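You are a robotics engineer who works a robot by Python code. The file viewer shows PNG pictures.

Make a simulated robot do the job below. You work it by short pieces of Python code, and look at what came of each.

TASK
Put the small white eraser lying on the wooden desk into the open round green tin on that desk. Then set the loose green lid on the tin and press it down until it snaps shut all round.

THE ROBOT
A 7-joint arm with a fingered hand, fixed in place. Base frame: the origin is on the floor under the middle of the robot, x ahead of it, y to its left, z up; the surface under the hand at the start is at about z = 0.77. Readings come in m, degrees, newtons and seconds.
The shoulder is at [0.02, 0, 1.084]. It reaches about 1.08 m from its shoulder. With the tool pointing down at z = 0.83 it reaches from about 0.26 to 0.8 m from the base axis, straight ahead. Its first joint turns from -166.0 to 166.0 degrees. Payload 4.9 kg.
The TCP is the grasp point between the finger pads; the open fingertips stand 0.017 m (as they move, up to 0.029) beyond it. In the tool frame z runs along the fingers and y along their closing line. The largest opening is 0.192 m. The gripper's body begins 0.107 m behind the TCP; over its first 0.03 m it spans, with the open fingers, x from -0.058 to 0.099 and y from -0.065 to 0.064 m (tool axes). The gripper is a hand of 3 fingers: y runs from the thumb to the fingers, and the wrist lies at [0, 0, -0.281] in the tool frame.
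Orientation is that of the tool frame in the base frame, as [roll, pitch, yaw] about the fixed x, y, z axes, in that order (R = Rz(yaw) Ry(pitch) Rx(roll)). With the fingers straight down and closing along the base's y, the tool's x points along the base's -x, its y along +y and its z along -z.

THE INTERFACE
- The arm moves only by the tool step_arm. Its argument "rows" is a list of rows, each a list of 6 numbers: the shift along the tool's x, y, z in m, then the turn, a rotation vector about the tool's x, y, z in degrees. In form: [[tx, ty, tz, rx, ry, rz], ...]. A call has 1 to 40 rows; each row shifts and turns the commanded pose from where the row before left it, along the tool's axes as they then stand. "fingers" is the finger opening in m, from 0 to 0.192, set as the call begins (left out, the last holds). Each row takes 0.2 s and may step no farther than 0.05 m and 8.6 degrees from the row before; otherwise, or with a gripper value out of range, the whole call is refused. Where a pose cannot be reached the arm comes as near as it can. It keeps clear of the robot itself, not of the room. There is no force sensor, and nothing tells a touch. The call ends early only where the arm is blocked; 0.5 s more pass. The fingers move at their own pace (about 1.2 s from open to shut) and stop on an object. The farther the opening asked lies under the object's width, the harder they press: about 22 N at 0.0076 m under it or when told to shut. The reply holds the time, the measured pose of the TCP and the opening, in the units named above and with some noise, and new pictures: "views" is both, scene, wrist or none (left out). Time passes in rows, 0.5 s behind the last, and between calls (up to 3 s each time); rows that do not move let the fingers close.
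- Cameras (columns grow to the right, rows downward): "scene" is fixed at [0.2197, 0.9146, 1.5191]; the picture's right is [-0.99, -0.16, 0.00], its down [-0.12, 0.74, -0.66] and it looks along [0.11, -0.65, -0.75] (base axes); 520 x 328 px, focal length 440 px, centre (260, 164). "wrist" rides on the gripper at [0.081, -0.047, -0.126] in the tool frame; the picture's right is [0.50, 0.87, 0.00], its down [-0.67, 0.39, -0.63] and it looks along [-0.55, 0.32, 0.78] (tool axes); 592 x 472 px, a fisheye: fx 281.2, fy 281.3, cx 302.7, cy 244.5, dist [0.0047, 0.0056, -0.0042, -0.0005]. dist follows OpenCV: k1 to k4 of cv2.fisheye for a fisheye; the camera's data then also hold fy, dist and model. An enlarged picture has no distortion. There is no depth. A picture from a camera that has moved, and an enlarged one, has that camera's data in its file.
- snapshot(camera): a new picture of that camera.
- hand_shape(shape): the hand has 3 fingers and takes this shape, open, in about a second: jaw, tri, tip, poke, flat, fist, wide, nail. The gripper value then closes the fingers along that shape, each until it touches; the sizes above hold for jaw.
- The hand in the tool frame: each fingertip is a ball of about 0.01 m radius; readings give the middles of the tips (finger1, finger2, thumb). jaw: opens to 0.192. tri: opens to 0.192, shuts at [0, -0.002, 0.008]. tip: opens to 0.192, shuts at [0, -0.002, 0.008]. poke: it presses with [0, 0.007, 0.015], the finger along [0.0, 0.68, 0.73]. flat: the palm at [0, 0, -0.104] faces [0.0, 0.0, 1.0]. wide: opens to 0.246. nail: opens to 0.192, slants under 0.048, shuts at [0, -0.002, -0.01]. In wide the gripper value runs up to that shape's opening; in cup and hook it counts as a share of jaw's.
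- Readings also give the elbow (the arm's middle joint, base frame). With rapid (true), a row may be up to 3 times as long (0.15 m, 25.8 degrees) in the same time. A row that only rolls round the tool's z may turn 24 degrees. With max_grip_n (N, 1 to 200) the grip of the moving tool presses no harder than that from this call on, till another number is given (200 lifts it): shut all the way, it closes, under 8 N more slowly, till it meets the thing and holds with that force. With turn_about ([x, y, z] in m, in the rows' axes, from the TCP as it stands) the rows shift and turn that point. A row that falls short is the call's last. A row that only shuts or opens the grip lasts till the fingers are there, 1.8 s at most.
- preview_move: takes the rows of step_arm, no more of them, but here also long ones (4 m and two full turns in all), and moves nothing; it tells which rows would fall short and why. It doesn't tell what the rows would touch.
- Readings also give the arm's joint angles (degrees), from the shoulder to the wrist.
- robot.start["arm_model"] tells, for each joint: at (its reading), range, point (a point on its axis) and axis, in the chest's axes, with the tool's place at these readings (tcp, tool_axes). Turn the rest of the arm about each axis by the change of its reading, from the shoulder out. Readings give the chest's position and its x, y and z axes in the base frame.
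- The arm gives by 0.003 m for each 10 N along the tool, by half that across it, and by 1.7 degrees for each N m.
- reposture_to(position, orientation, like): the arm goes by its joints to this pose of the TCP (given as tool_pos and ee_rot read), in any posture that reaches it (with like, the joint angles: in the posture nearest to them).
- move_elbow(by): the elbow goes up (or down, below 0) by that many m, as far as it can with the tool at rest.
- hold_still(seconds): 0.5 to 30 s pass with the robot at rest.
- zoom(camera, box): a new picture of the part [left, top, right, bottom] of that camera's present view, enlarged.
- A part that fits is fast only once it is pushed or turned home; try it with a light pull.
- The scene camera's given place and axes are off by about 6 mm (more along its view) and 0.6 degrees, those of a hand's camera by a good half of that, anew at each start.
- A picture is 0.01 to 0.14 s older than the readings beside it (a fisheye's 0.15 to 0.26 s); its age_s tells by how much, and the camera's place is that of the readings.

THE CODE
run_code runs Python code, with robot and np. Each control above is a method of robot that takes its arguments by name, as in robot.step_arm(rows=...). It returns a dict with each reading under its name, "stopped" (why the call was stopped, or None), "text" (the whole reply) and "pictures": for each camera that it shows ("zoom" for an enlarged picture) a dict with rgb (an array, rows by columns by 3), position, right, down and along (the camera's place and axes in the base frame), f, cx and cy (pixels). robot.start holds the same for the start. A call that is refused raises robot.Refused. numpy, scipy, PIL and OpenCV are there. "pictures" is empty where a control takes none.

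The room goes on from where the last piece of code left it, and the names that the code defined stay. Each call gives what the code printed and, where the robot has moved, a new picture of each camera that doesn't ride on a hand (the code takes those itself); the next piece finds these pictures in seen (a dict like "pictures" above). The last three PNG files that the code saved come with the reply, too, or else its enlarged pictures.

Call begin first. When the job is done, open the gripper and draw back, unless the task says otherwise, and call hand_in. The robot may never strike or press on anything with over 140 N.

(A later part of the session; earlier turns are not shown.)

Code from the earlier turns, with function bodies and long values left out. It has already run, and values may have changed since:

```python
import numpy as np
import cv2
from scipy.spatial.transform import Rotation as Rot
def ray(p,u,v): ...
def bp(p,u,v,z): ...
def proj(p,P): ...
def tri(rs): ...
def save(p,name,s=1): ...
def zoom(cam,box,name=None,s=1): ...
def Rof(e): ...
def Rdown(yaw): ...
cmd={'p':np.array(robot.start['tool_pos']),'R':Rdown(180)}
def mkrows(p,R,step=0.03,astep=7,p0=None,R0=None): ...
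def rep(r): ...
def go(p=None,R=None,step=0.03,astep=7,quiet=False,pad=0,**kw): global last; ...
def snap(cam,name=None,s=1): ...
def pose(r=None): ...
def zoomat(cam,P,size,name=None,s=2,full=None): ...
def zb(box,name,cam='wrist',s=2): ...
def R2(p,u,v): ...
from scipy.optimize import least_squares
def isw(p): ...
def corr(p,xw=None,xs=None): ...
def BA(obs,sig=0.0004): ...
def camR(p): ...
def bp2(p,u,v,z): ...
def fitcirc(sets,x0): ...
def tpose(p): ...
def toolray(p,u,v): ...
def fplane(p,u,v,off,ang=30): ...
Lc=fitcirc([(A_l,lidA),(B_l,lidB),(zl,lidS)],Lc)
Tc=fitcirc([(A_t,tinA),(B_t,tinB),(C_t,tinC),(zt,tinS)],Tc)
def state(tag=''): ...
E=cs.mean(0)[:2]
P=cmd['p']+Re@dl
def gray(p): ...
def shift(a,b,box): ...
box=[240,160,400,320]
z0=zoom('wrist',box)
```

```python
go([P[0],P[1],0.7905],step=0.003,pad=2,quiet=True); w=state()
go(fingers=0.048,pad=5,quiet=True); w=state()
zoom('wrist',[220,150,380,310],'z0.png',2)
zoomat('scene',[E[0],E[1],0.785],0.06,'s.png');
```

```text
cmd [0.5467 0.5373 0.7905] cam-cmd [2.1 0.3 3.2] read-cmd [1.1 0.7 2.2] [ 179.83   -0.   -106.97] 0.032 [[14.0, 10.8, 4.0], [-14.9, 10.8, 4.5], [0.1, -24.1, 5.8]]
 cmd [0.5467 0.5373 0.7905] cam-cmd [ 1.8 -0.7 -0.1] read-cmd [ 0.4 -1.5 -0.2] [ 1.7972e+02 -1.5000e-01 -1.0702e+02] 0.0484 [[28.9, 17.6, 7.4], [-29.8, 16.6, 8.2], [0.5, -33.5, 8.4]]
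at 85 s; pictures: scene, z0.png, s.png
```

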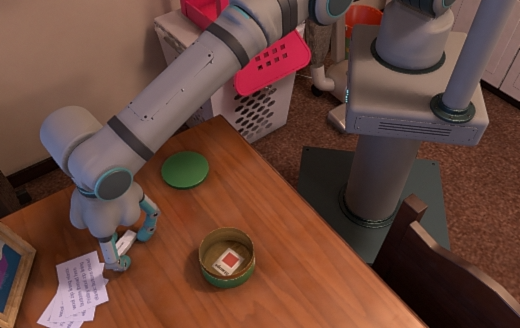

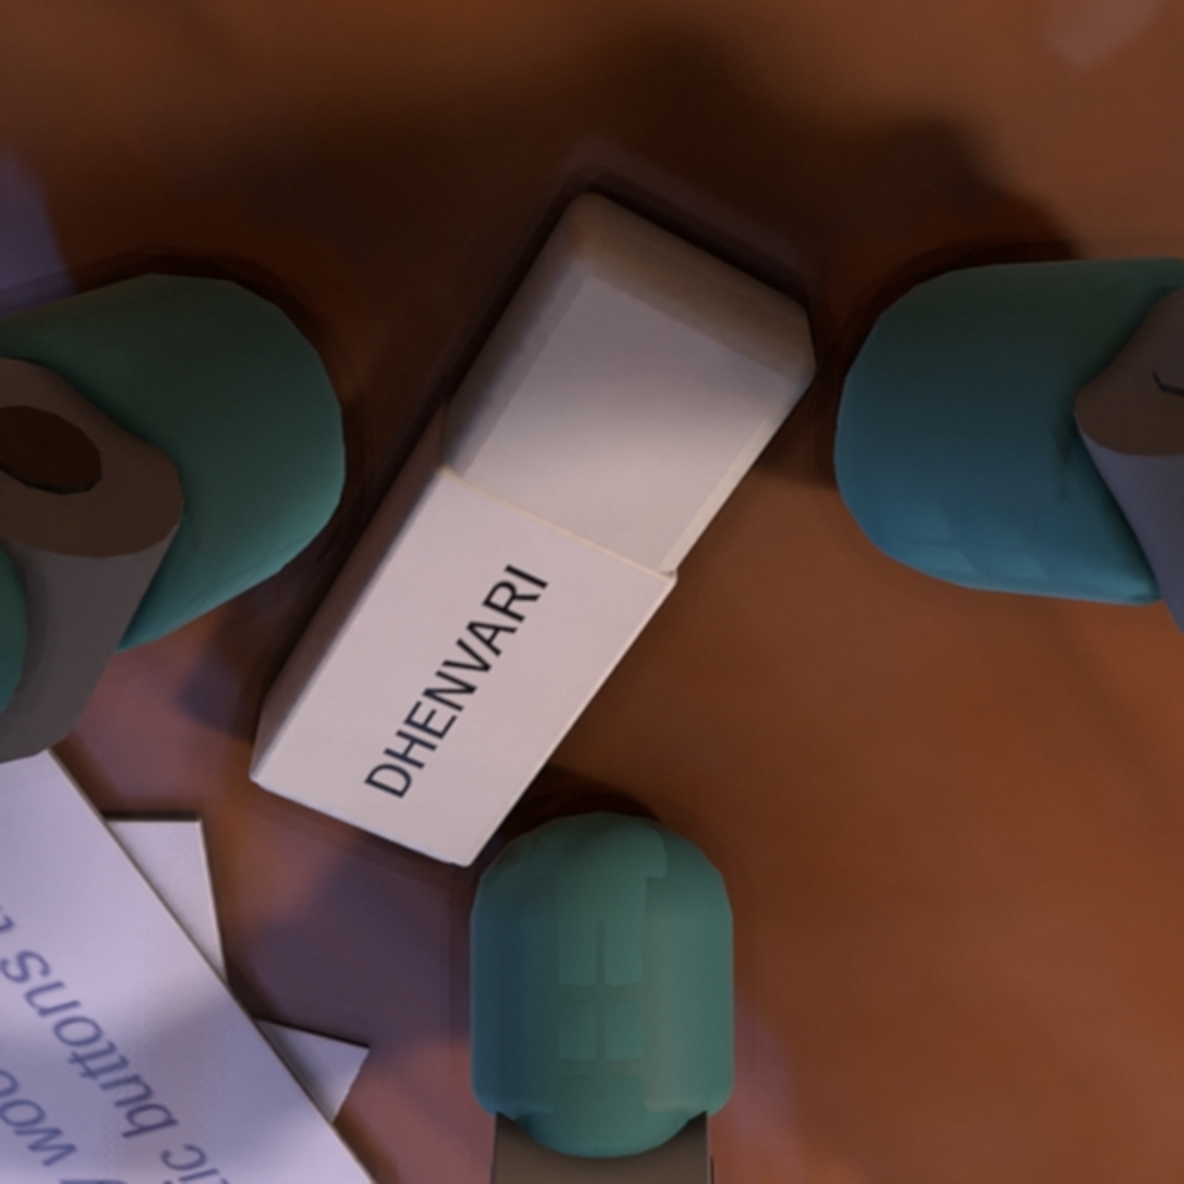

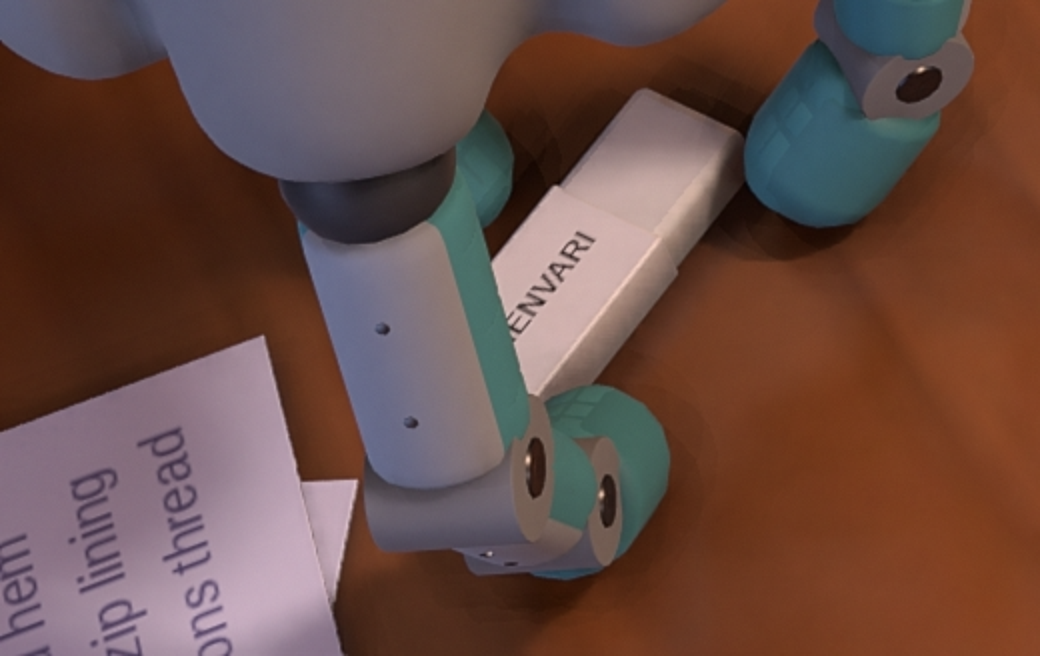

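```python
go([P[0],P[1],0.7885],pad=1,quiet=True); state()
go([P[0],P[1],0.7865],step=0.0005,fingers=0.0,max_grip_n=4,pad=6,quiet=True); w=state()
zoom('wrist',[220,150,380,310],'z0.png',2)
go([P[0],P[1],0.802],step=0.003,pad=2,quiet=True); w=state()
zoom('wrist',[220,150,380,310],'z1.png',2)
zoomat('scene',[E[0],E[1],0.785],0.06,'s.png');
```

```text
cmd [0.5467 0.5373 0.7885] cam-cmd [ 2.  -0.1  0.4] read-cmd [ 0.9 -0.4  0.3] [ 1.7999e+02 -5.0000e-02 -1.0699e+02] 0.0486 [[28.9, 17.6, 7.4], [-29.2, 16.8, 8.1], [-0.6, -34.5, 6.8]]
 cmd [0.5467 0.5373 0.7865] cam-cmd [2.4 0.4 2.8] read-cmd [ 2.4 -1.3  1.8] [-1.7966e+02  7.0000e-02 -1.0703e+02] 0.0288 [[17.6, 11.9, 7.5], [-18.0, 11.8, 6.6], [-0.4, -24.7, 8.5]]
 cmd [0.5467 0.5373 0.802 ] cam-cmd [1.8 2.3 1.7] read-cmd [0.7 0.  1.1] [ 1.7994e+02 -1.4000e-01 -1.0691e+02] 0.0284 [[18.7, 11.5, 7.1], [-18.0, 11.8, 6.6], [-0.4, -24.7, 8.5]]
at 90 s; pictures: scene, z0.png, z1.png, s.png
```

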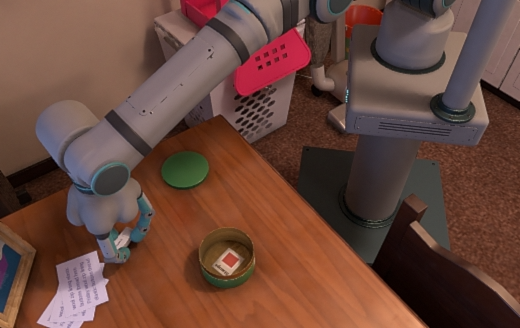

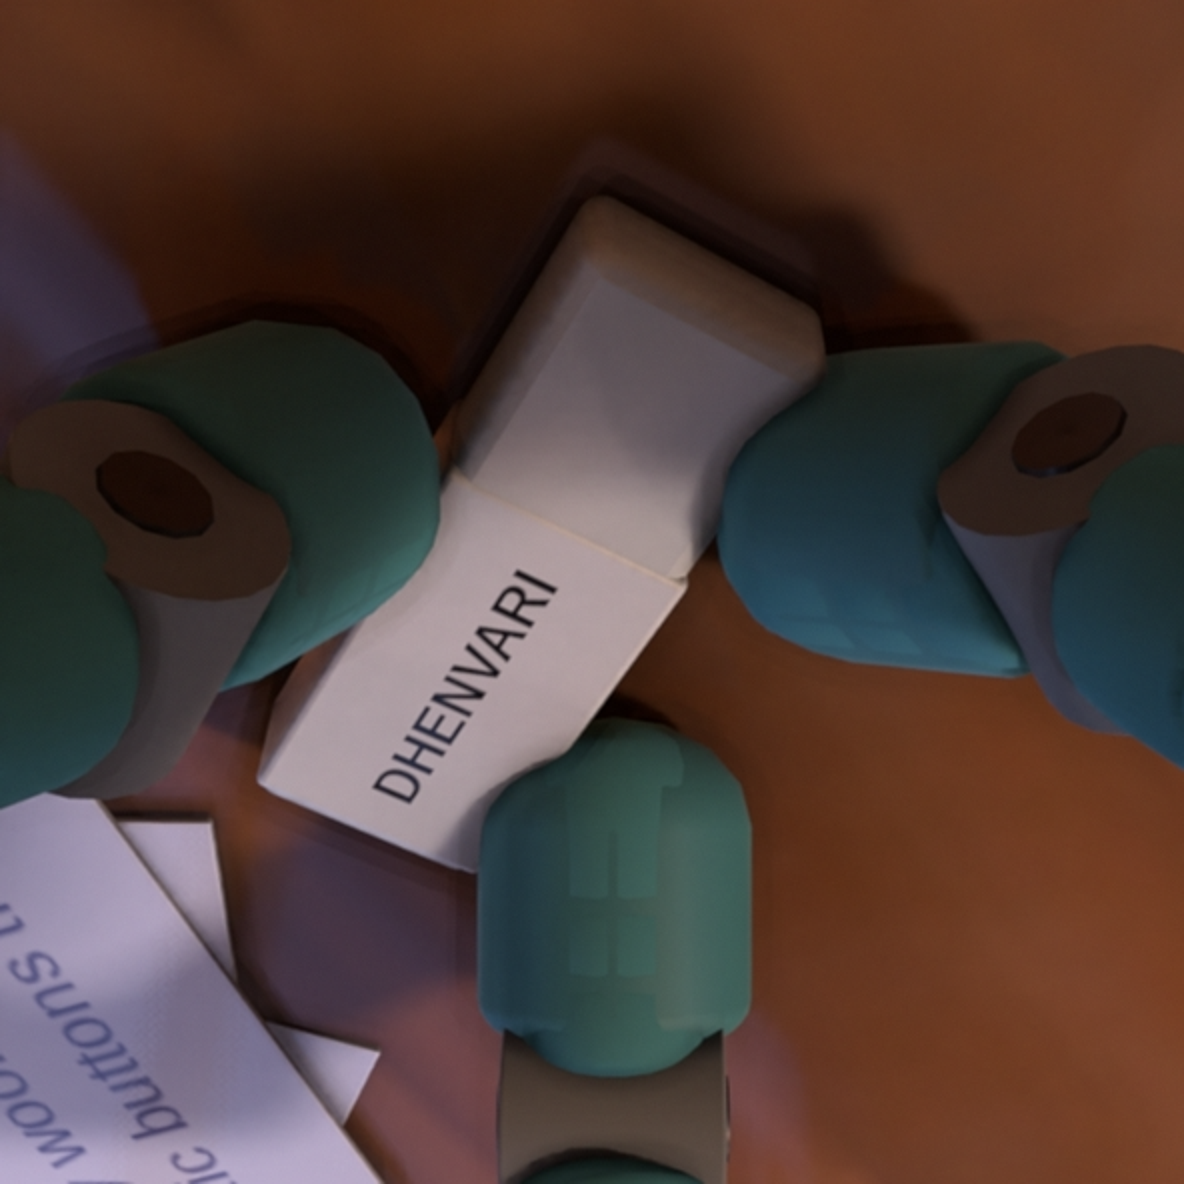

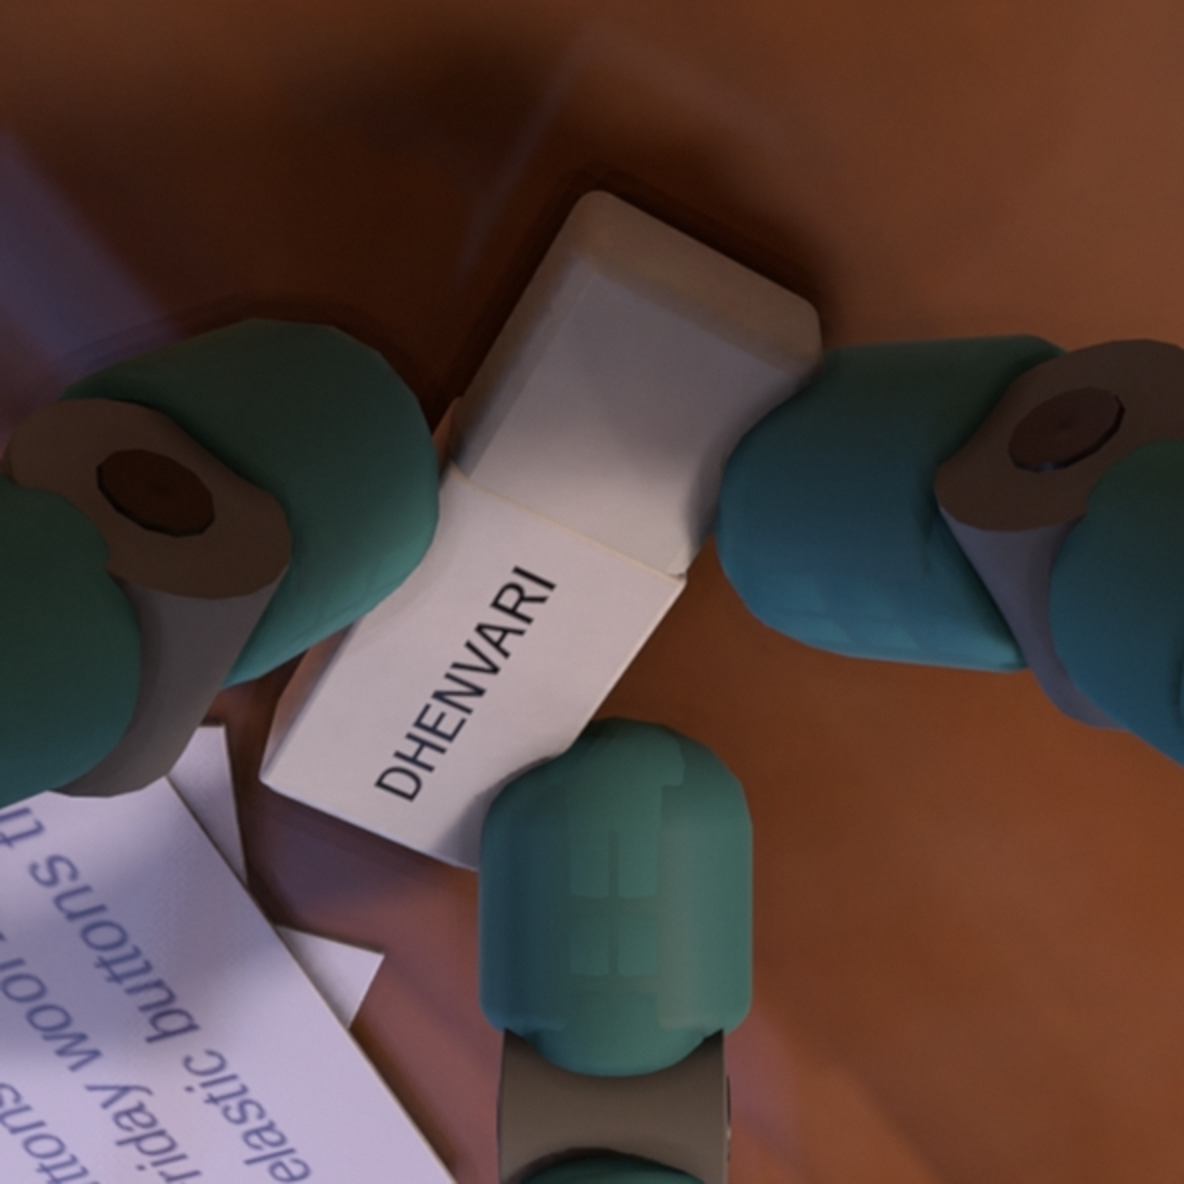

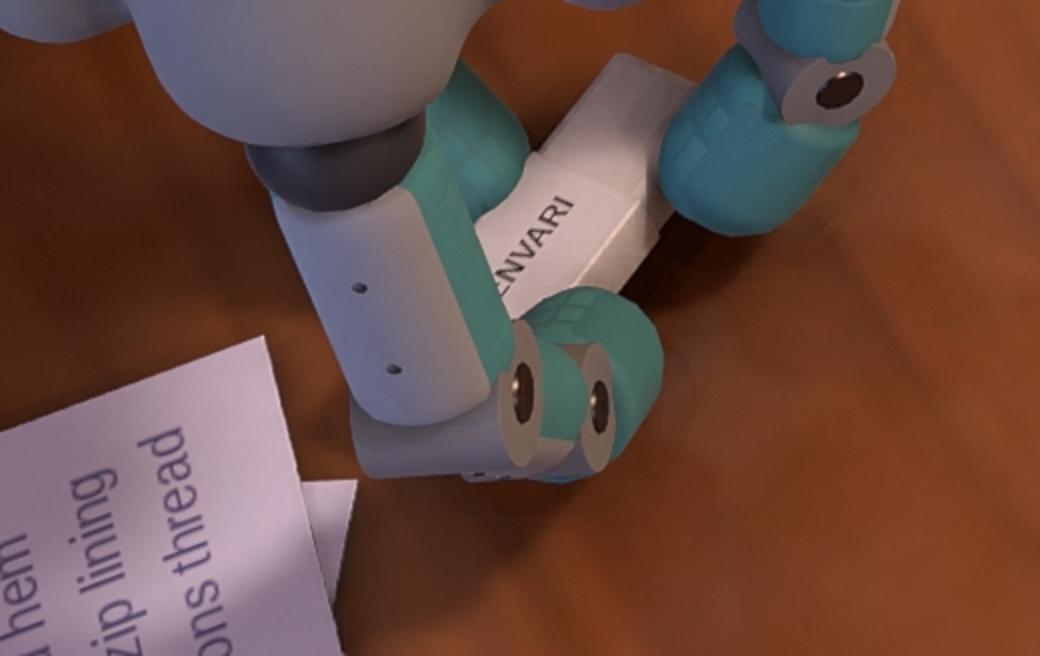

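```python
z1=zoom('wrist',[220,150,380,310]); robot.hold_still(seconds=3); z2=zoom('wrist',[220,150,380,310]); print(shift(z1,z2,(170,260,300,420)))
def fspheres(r):
    out=[]
    for a in (30,150,270):
        e=np.array([np.cos(np.radians(a)),np.sin(np.radians(a)),0]); k=np.array([0,0,1.])
        T=e*r+k*0.008; Dj=e*(r+0.019)-k*0.011; M=e*0.065-k*0.05
        for t in np.linspace(0,1,8): out.append(np.r_[T+(Dj-T)*t,0.0105]); out.append(np.r_[Dj+(M-Dj)*t,0.012])
    return np.array(out)
FS=fspheres(0.030)
ec=np.array([[x,y,z] for x in (-0.0295,0.0295) for y in (-0.018,0.004) for z in (0.006,0.017)])
def clear(x):
    R=Rdown(253)@Rot.from_rotvec([x[3],x[4],0]).as_matrix()
    Pp=FS[:,:3]@R.T+x[:3]; rr=np.hypot(Pp[:,0],Pp[:,1])
    dist=np.hypot(np.maximum(Pp[:,2],0),rr-0.049)-FS[:,3]-0.001
    Ec=ec@R.T+x[:3]
    return dist,Ec,rr,Pp
from scipy.optimize import minimize
for rx in (-45,-30,-15,0,15,30,45):
    best=None
    for dx in np.arange(-0.02,0.0201,0.001):
        for z in np.arange(0.03,-0.03,-0.0005):
            x=np.r_[dx*Rdown(253)[:2,1],z,np.radians(rx),0]
            d,Ec,rr,Pp=clear(x)
            if d.min()<0.002 or np.hypot(Ec[:,0],Ec[:,1]).max()>0.045: break
            if best is None or Ec[:,2].mean()<best[0]: best=(Ec[:,2].mean(),Ec[:,2].min(),dx,z)
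    print(rx,np.round(best,4))
```

```text
[-0.48  0.32]
Traceback (most recent call last):
  File "code25", line 26, in <module>
    print(rx,np.round(best,4))
             ~~~~~~~~^^^^^^^^
TypeError: unsupported operand type(s) for *: 'NoneType' and 'float'
at 93 s; pictures: scene, 158_zoom.png, 160_zoom.png
```

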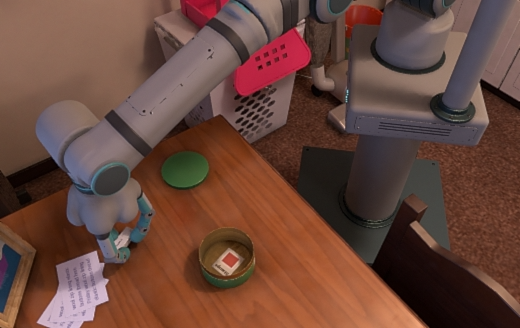

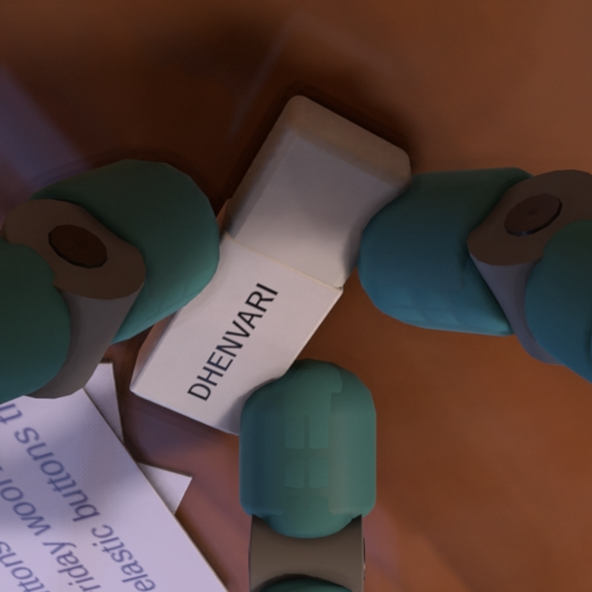

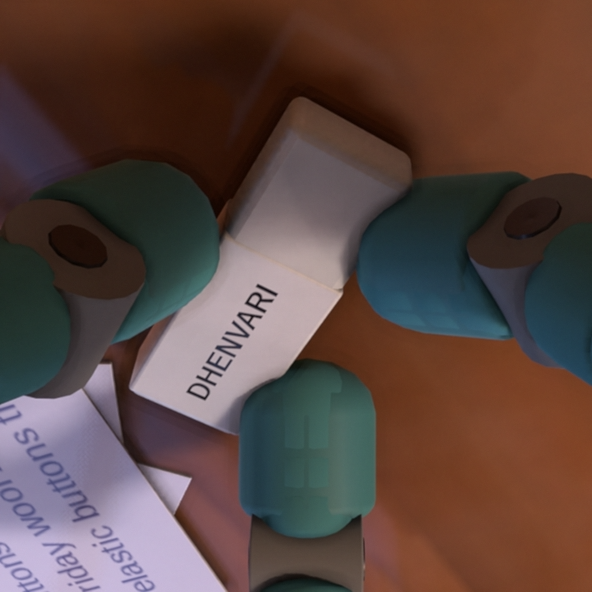

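```python
for z in (0.012,0.010,0.008,0.006,0.004): print(z,clear(np.r_[0,0,z,0,0])[0].min())
go([P[0],P[1],0.875],step=0.008,quiet=True)
go([Tc[0]-0.0015,Tc[1]-0.001,0.875],step=0.015,pad=3); w=state()
G_t=zoomat('wrist',[Tc[0],Tc[1],Tc[2]],0.06,'Gt.png',full=w)
zoomat('scene',[Tc[0],Tc[1],0.83],0.09,'s.png');
```

```text
0.012 0.004788846816525863
0.01 0.0033578296544554643
0.008 0.002071428571428567
0.006 0.0005314214472279316
0.004 -0.0008545065585363843
t 98.8 pos [0.3457, 0.5406, 0.8744] rot [179.7, -0.1, -107.0] gap 0.0282 err mm [ 0.   1.7 -0.6] stopped None
 cmd [0.3457 0.5389 0.875 ] cam-cmd [ 0.9  1.7 -0. ] read-cmd [ 0.   1.7 -0.6] [ 1.7992e+02  1.0000e-02 -1.0699e+02] 0.0282 [[17.3, 11.9, 6.8], [-18.0, 11.8, 6.6], [-0.4, -24.7, 8.5]]
at 99 s; pictures: scene, Gt.png, s.png
```

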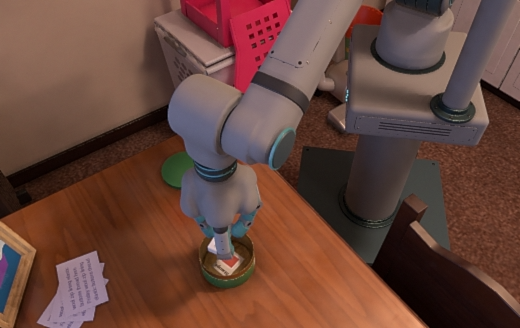

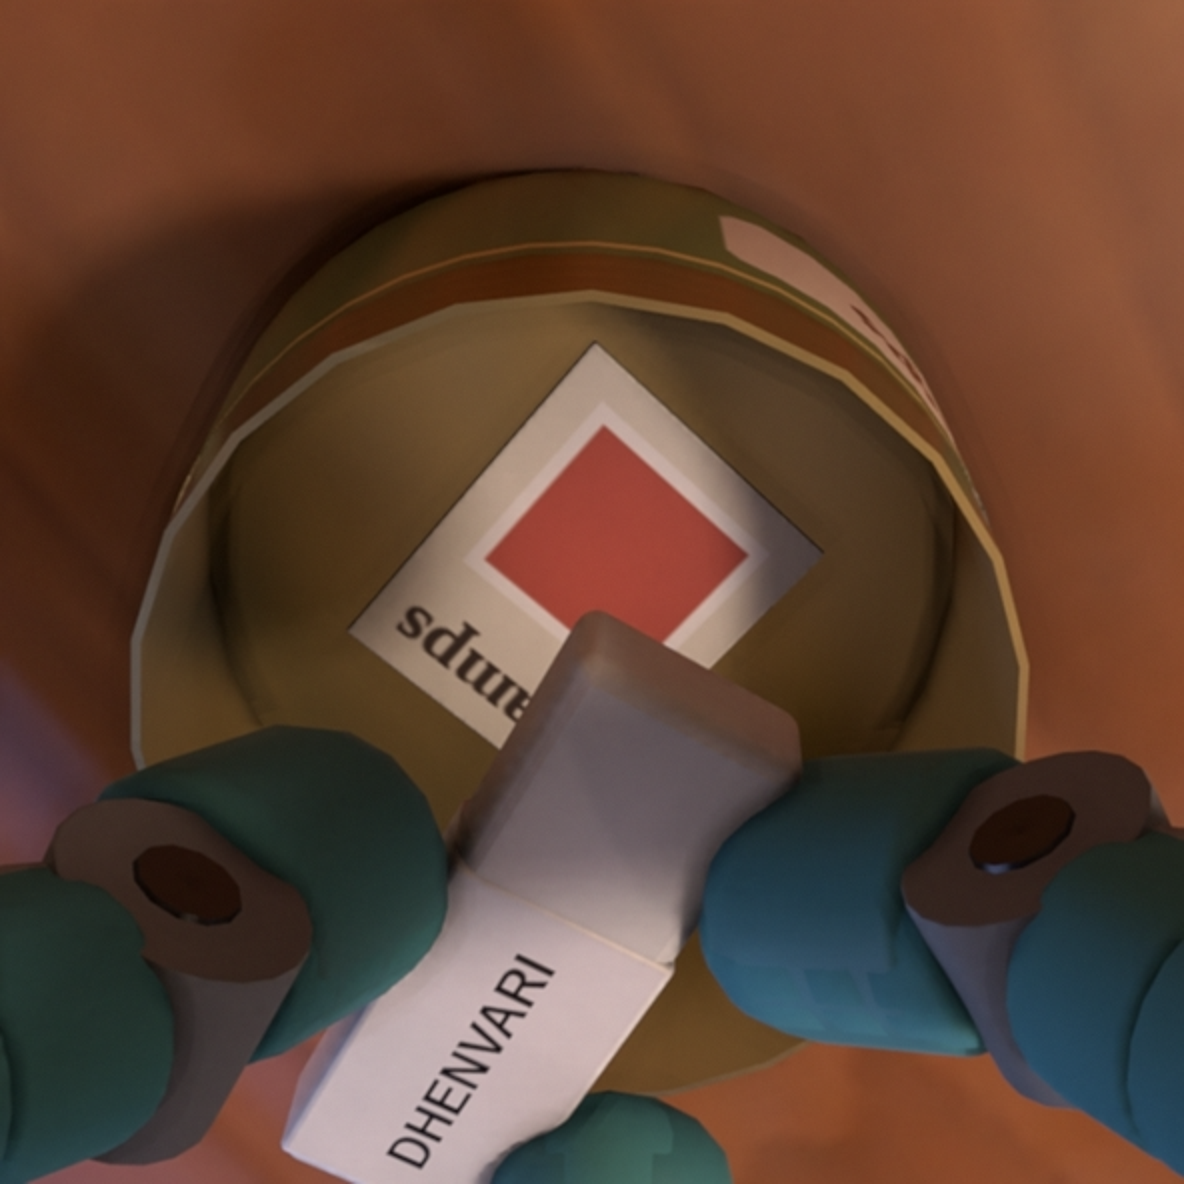

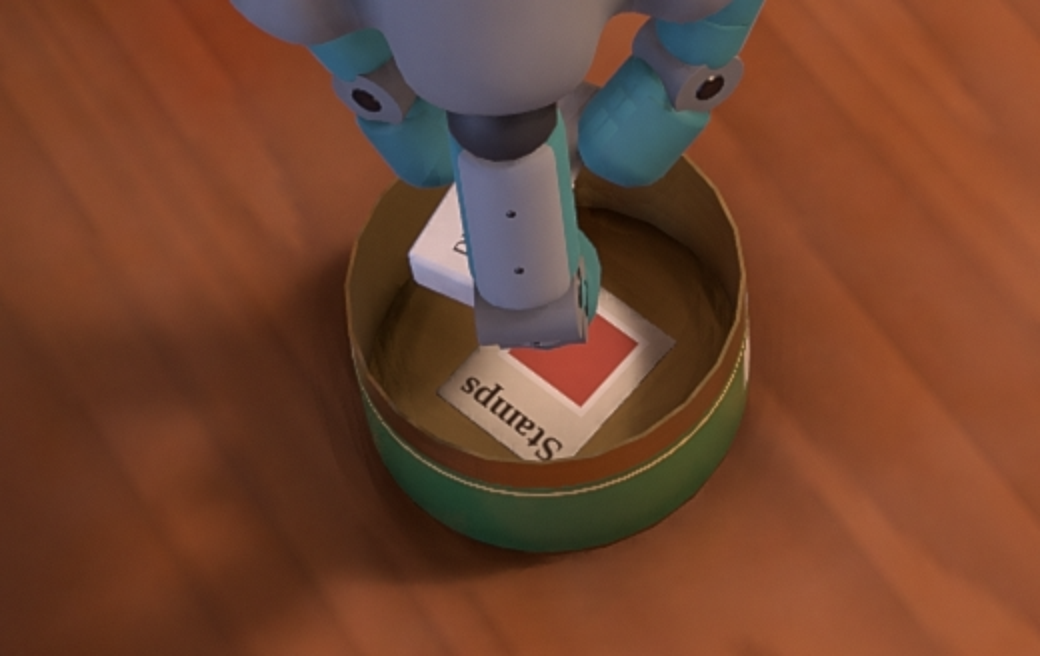

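```python
tinG=[(592,290),(455,303),(331,353),(232,435),(163,533),(131,640),(131,750),(728,313),(846,371),(940,456),(1002,557),(1029,666)]
def fitz(p_,pts,z,R=None):
    P_=np.array([bp2(p_,u,v,z)[:2] for u,v in pts])
    f=lambda x:(np.hypot(*(P_-x[:2]).T)-(x[2] if R is None else R))*1000
    s=least_squares(f,np.r_[P_.mean(0),0.05] if R is None else P_.mean(0),x_scale=0.001); return s.x,np.sqrt(np.mean(s.fun**2))
c,e=fitz(G_t,tinG,Tc[2]); print(c,e)
print('tin - tcp',(c[:2]-tpose(G_t)[0][:2])*1000)
Q=cmd['p'].copy(); Q[:2]+=c[:2]-tpose(G_t)[0][:2]
go([Q[0],Q[1],0.84],step=0.008,pad=1,quiet=True)
go([Q[0],Q[1],0.830],step=0.004,pad=2,quiet=True); w=state()
zoomat('wrist',[Tc[0],Tc[1],Tc[2]],0.065,'z0.png',full=w)
zoomat('scene',[Tc[0],Tc[1],0.82],0.08,'s.png');
```

```text
[0.34771269 0.54189033 0.04958211] 0.060441802927971106
tin - tcp [1.1371378  1.34427469]
 cmd [0.3468 0.5402 0.83  ] cam-cmd [ 1.2  1.1 -0.5] read-cmd [-0.7  0.2 -0.2] [ 1.7988e+02 -1.1000e-01 -1.0700e+02] 0.0281 [[17.3, 11.9, 6.8], [-18.0, 11.8, 6.6], [-0.4, -24.7, 8.5]]
at 102 s; pictures: scene, z0.png, s.png
```

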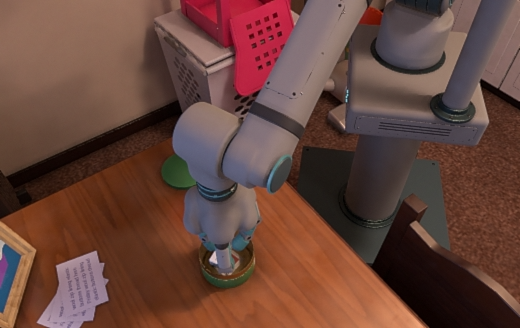

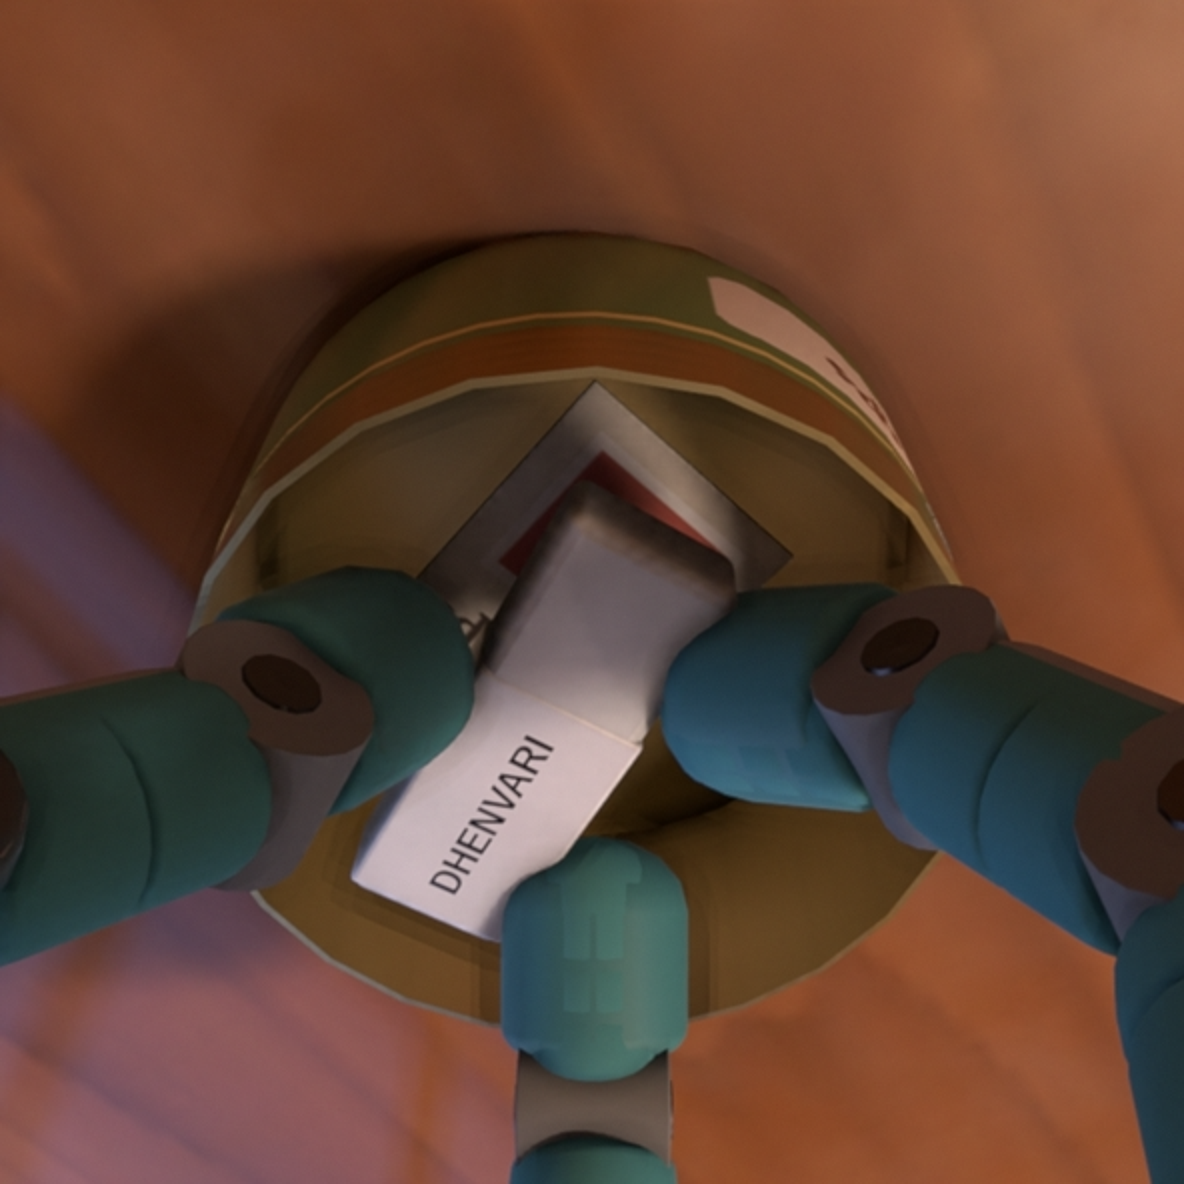

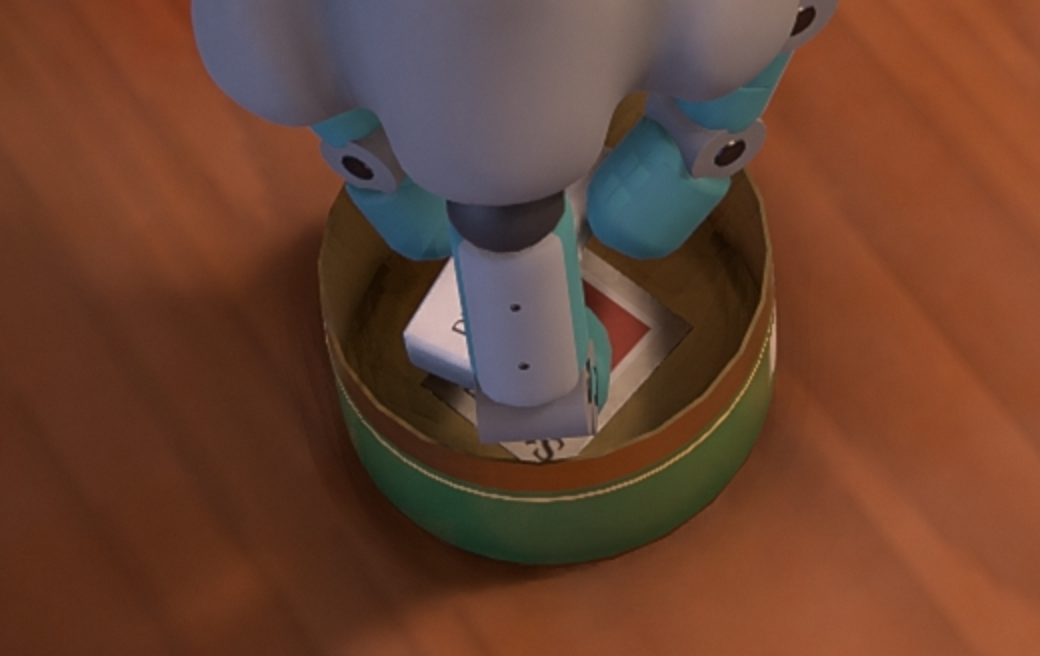

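```python
go([Q[0],Q[1],0.8285],pad=1,quiet=True)
go(fingers=0.037,pad=4,quiet=True); w=state()
zoomat('wrist',[Tc[0],Tc[1],Tc[2]],0.065,'z0.png',full=w)
go([Q[0],Q[1],0.88],step=0.01,pad=1,quiet=True); w=state()
zoomat('scene',[Tc[0],Tc[1],0.82],0.08,'s.png');
```

```text
cmd [0.3468 0.5402 0.8285] cam-cmd [1.3 1.2 0.8] read-cmd [-0.7  0.4  1. ] [ 1.7989e+02 -9.0000e-02 -1.0699e+02] 0.0371 [[24.8, 13.5, 8.3], [-24.3, 14.2, 7.6], [0.3, -27.7, 7.8]]
 cmd [0.3468 0.5402 0.88  ] cam-cmd [ 1.2 -0.3  0.4] read-cmd [ 1.3 -0.3 -0.8] [ 1.7987e+02 -1.5000e-01 -1.0701e+02] 0.0371 [[24.8, 13.5, 8.3], [-24.3, 14.2, 7.6], [0.3, -27.7, 7.8]]
at 106 s; pictures: scene, z0.png, s.png
```

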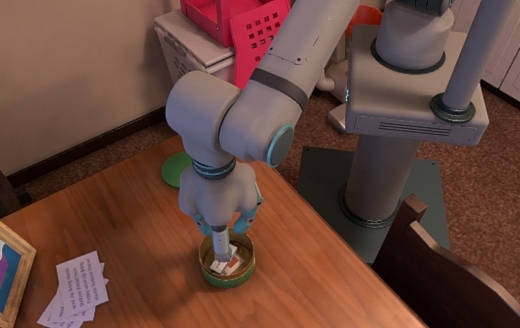

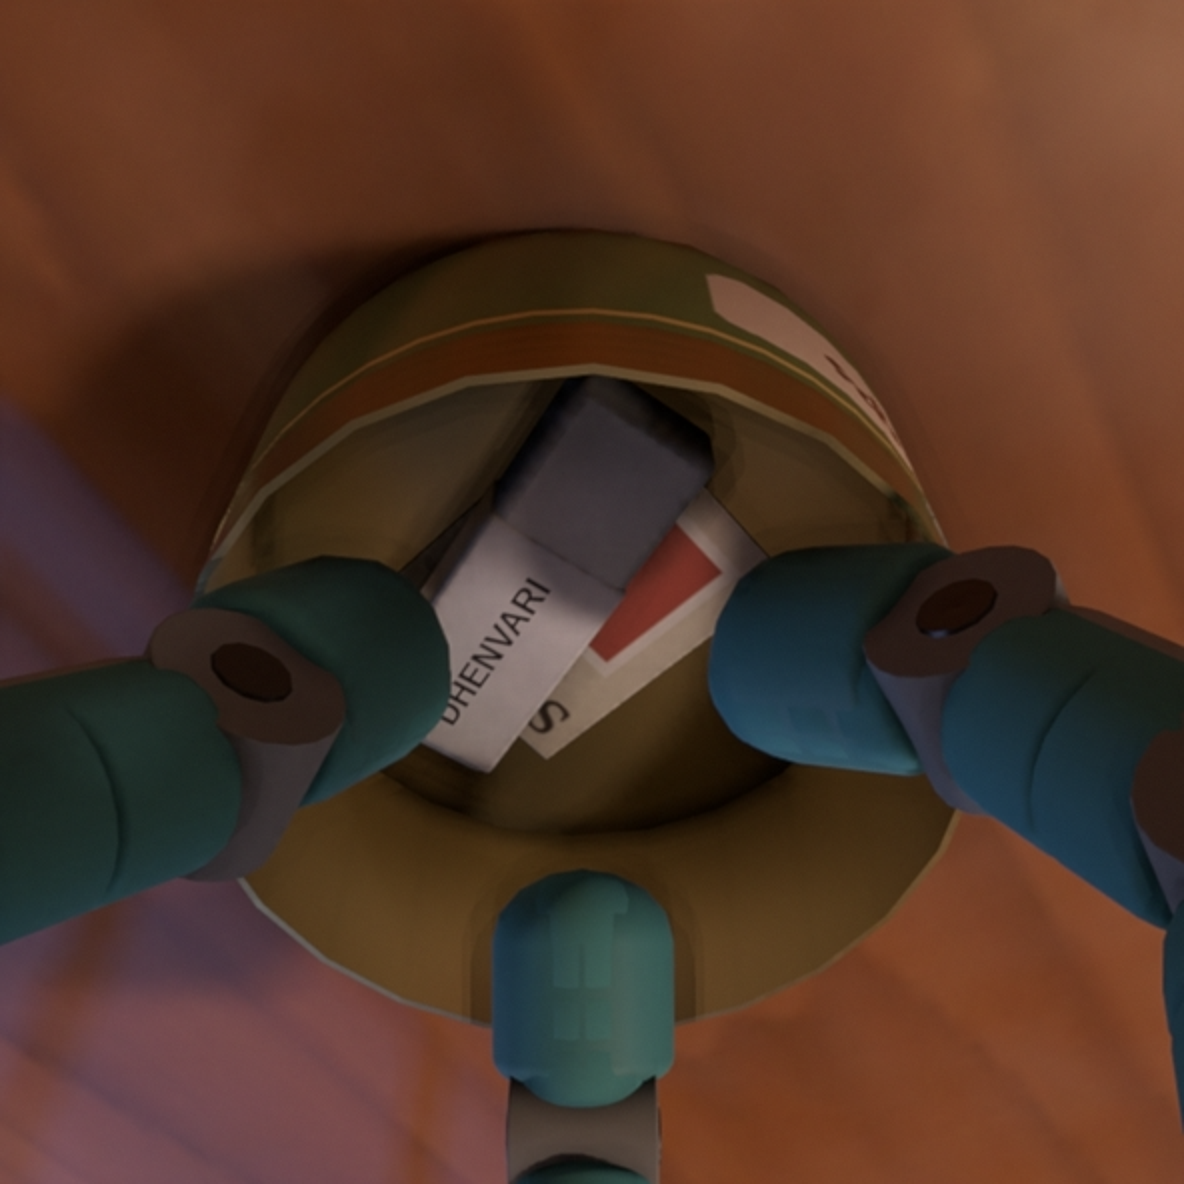

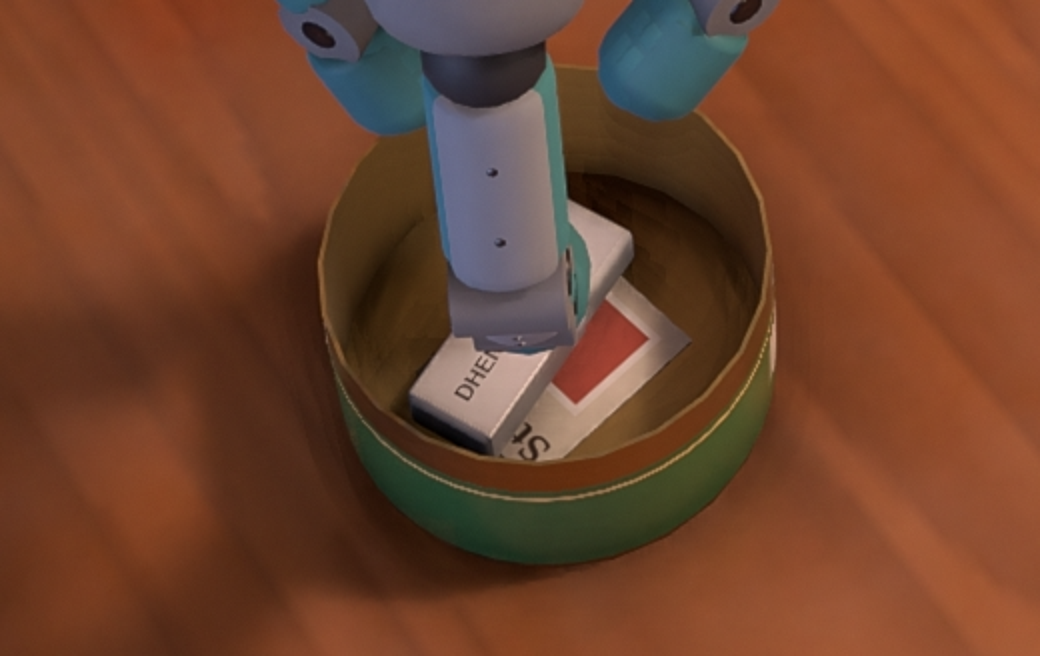

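```python
go([Q[0],Q[1],0.91],quiet=True)
robot.hand_shape(shape='tri')
Rl=Rdown(199)
go([Lc[0]-0.001,Lc[1]-0.001,0.91],Rl,step=0.025,fingers=0.126,quiet=True)
go([Lc[0]-0.001,Lc[1]-0.001,0.83],step=0.015,pad=3); w=state(); save(w,'w.png',2)
H_l=zoomat('wrist',[Lc[0],Lc[1],Lc[2]],0.065,'z0.png',full=w)
```

```text
t 112.8 pos [0.4855, 0.3336, 0.8298] rot [180.0, 0.1, -160.8] gap 0.1261 err mm [-1.5 -0.3 -0.2] stopped None
 cmd [0.487  0.3339 0.83  ] cam-cmd [ 0.5 -0.3 -1.1] read-cmd [-1.5 -0.3 -0.2] [-1.7993e+02 -2.0000e-02 -1.6087e+02] 0.1261 [[63.0, 36.2, 8.4], [-62.8, 36.1, 8.0], [0.0, -73.5, 8.9]]
at 113 s; pictures: scene, w.png, z0.png
```

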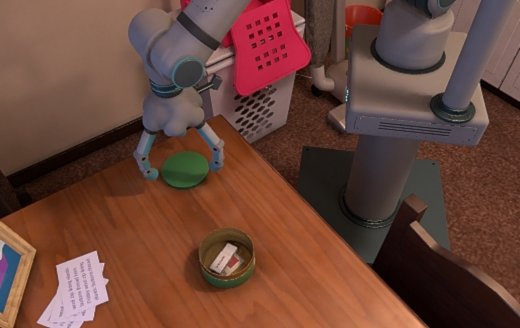

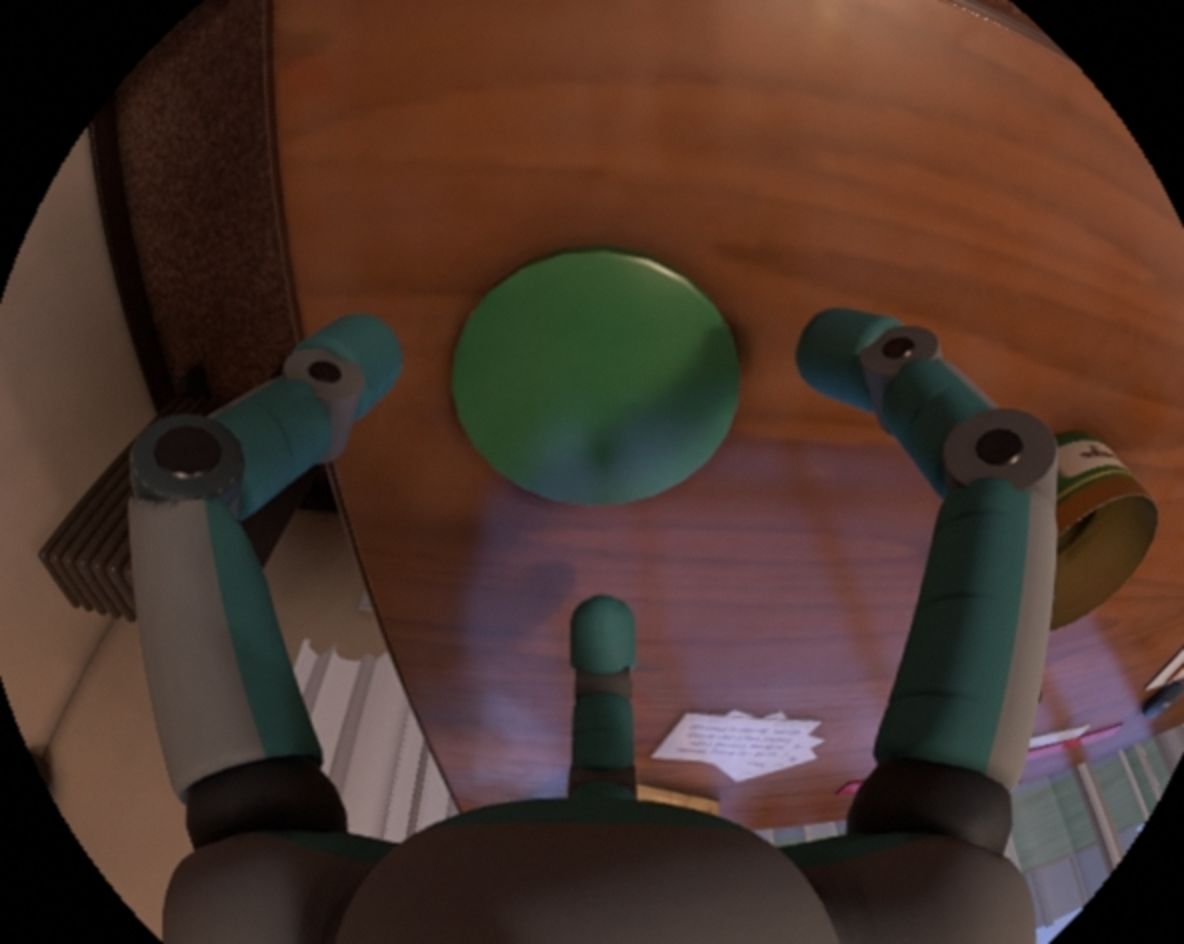

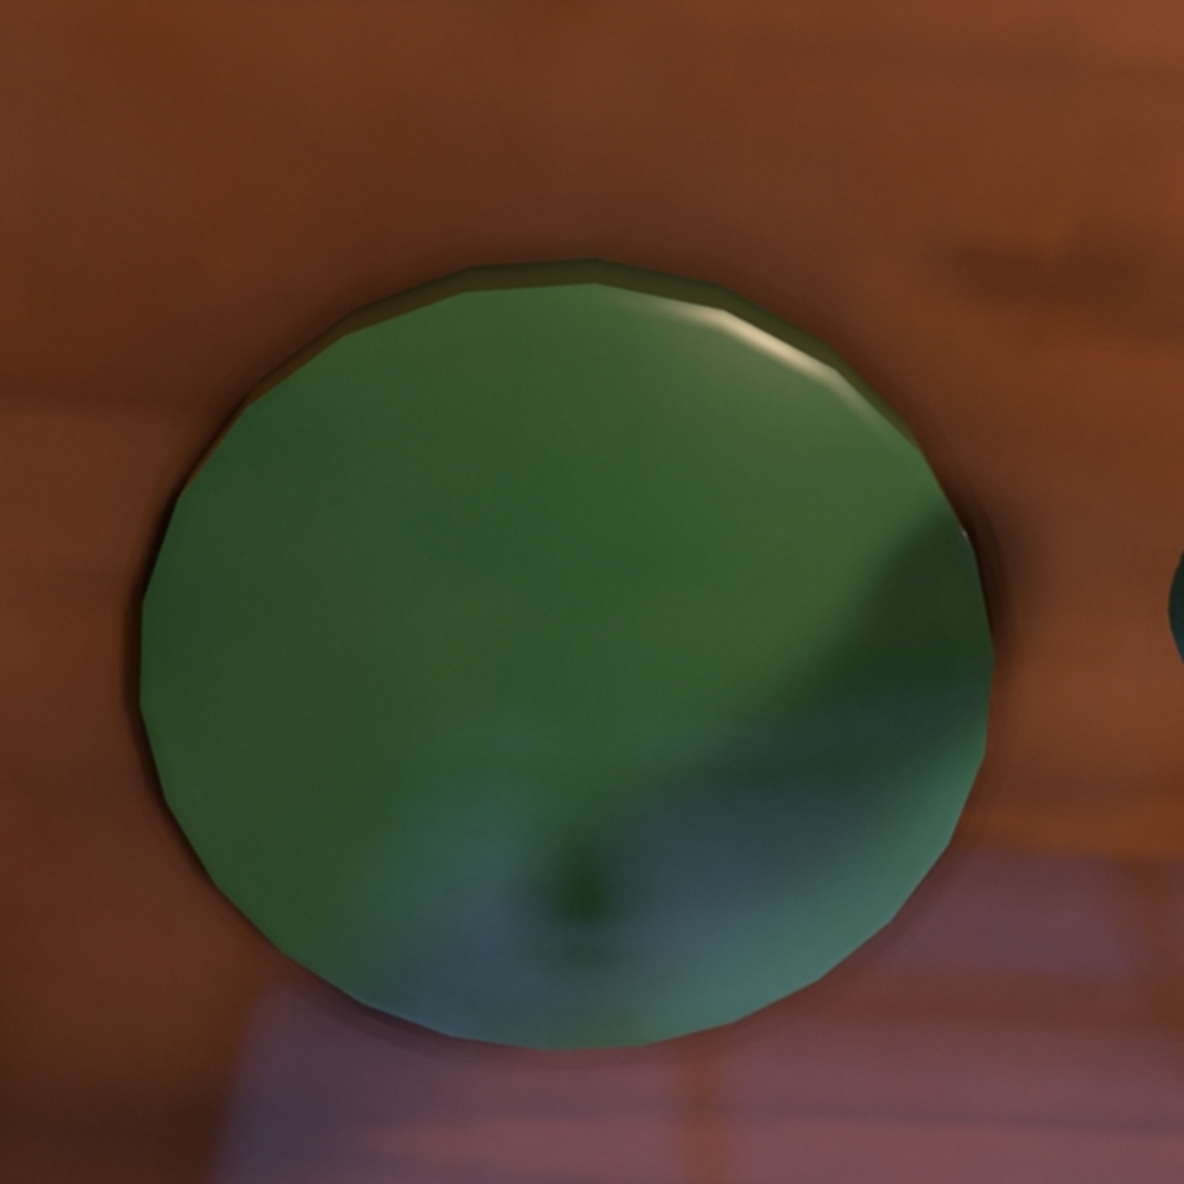

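```python
lidH=[(595,283),(722,309),(834,369),(919,452),(974,551),(994,655),(984,754),(948,846),(891,921),(819,980),(734,1023),(643,1046),(548,1050),(453,1036),(363,1002),(283,953),(217,886),(167,803),(140,706),(143,602),(178,499),(246,408),(345,335),(464,293)]
c,e=fitz(H_l,lidH,Lc[2]); print(c,e, (c[:2]-tpose(H_l)[0][:2])*1000)
PL=cmd['p'].copy(); PL[:2]+=c[:2]-tpose(H_l)[0][:2]
go([PL[0],PL[1],0.80],step=0.008,fingers=0.116,pad=1,quiet=True); state()
for z in (0.793,0.791,0.790,0.789):
    go([PL[0],PL[1],z],step=0.004,pad=2,quiet=True); w=state()
LB=[200,140,405,300]
zb(LB,'z0.png')
zoomat('scene',[Lc[0],Lc[1],0.785],0.085,'s.png');
```

```text
[0.48856977 0.33232155 0.05097488] 0.10798307408944381 [ 1.07261517 -1.29644033]
 cmd [0.4881 0.3327 0.8   ] cam-cmd [-0.7  1.3  1.2] read-cmd [-1.   0.3  0.6] [ 1.7993e+02  3.0000e-02 -1.6070e+02] 0.1155 [[59.8, 34.7, 7.4], [-58.1, 33.4, 7.5], [-0.3, -68.1, 7.7]]
 cmd [0.4881 0.3327 0.793 ] cam-cmd [-0.8  0.4 -0.4] read-cmd [-0.9  0.2  0.1] [-1.7992e+02  1.1000e-01 -1.6081e+02] 0.1156 [[59.8, 34.7, 7.4], [-58.1, 33.4, 7.5], [-0.3, -68.1, 7.7]]
 cmd [0.4881 0.3327 0.791 ] cam-cmd [-0.5  1.  -0.1] read-cmd [-0.9  0.3  0.8] [-1.7991e+02  1.0000e-02 -1.6072e+02] 0.1156 [[59.8, 34.7, 7.4], [-58.1, 33.4, 7.5], [-0.3, -68.1, 7.7]]
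 cmd [0.4881 0.3327 0.79  ] cam-cmd [-0.1  0.  -0.2] read-cmd [-0.1  0.8  0. ] [-179.93   -0.   -160.74] 0.1156 [[59.8, 34.7, 7.4], [-58.1, 33.4, 7.5], [-0.3, -68.1, 7.7]]
 cmd [0.4881 0.3327 0.789 ] cam-cmd [1.3 0.6 0.8] read-cmd [-0.2  0.4  1.1] [ 1.7999e+02  8.0000e-02 -1.6080e+02] 0.1156 [[59.8, 34.7, 7.4], [-58.1, 33.4, 7.5], [-0.3, -68.1, 7.7]]
at 117 s; pictures: scene, z0.png, s.png
```

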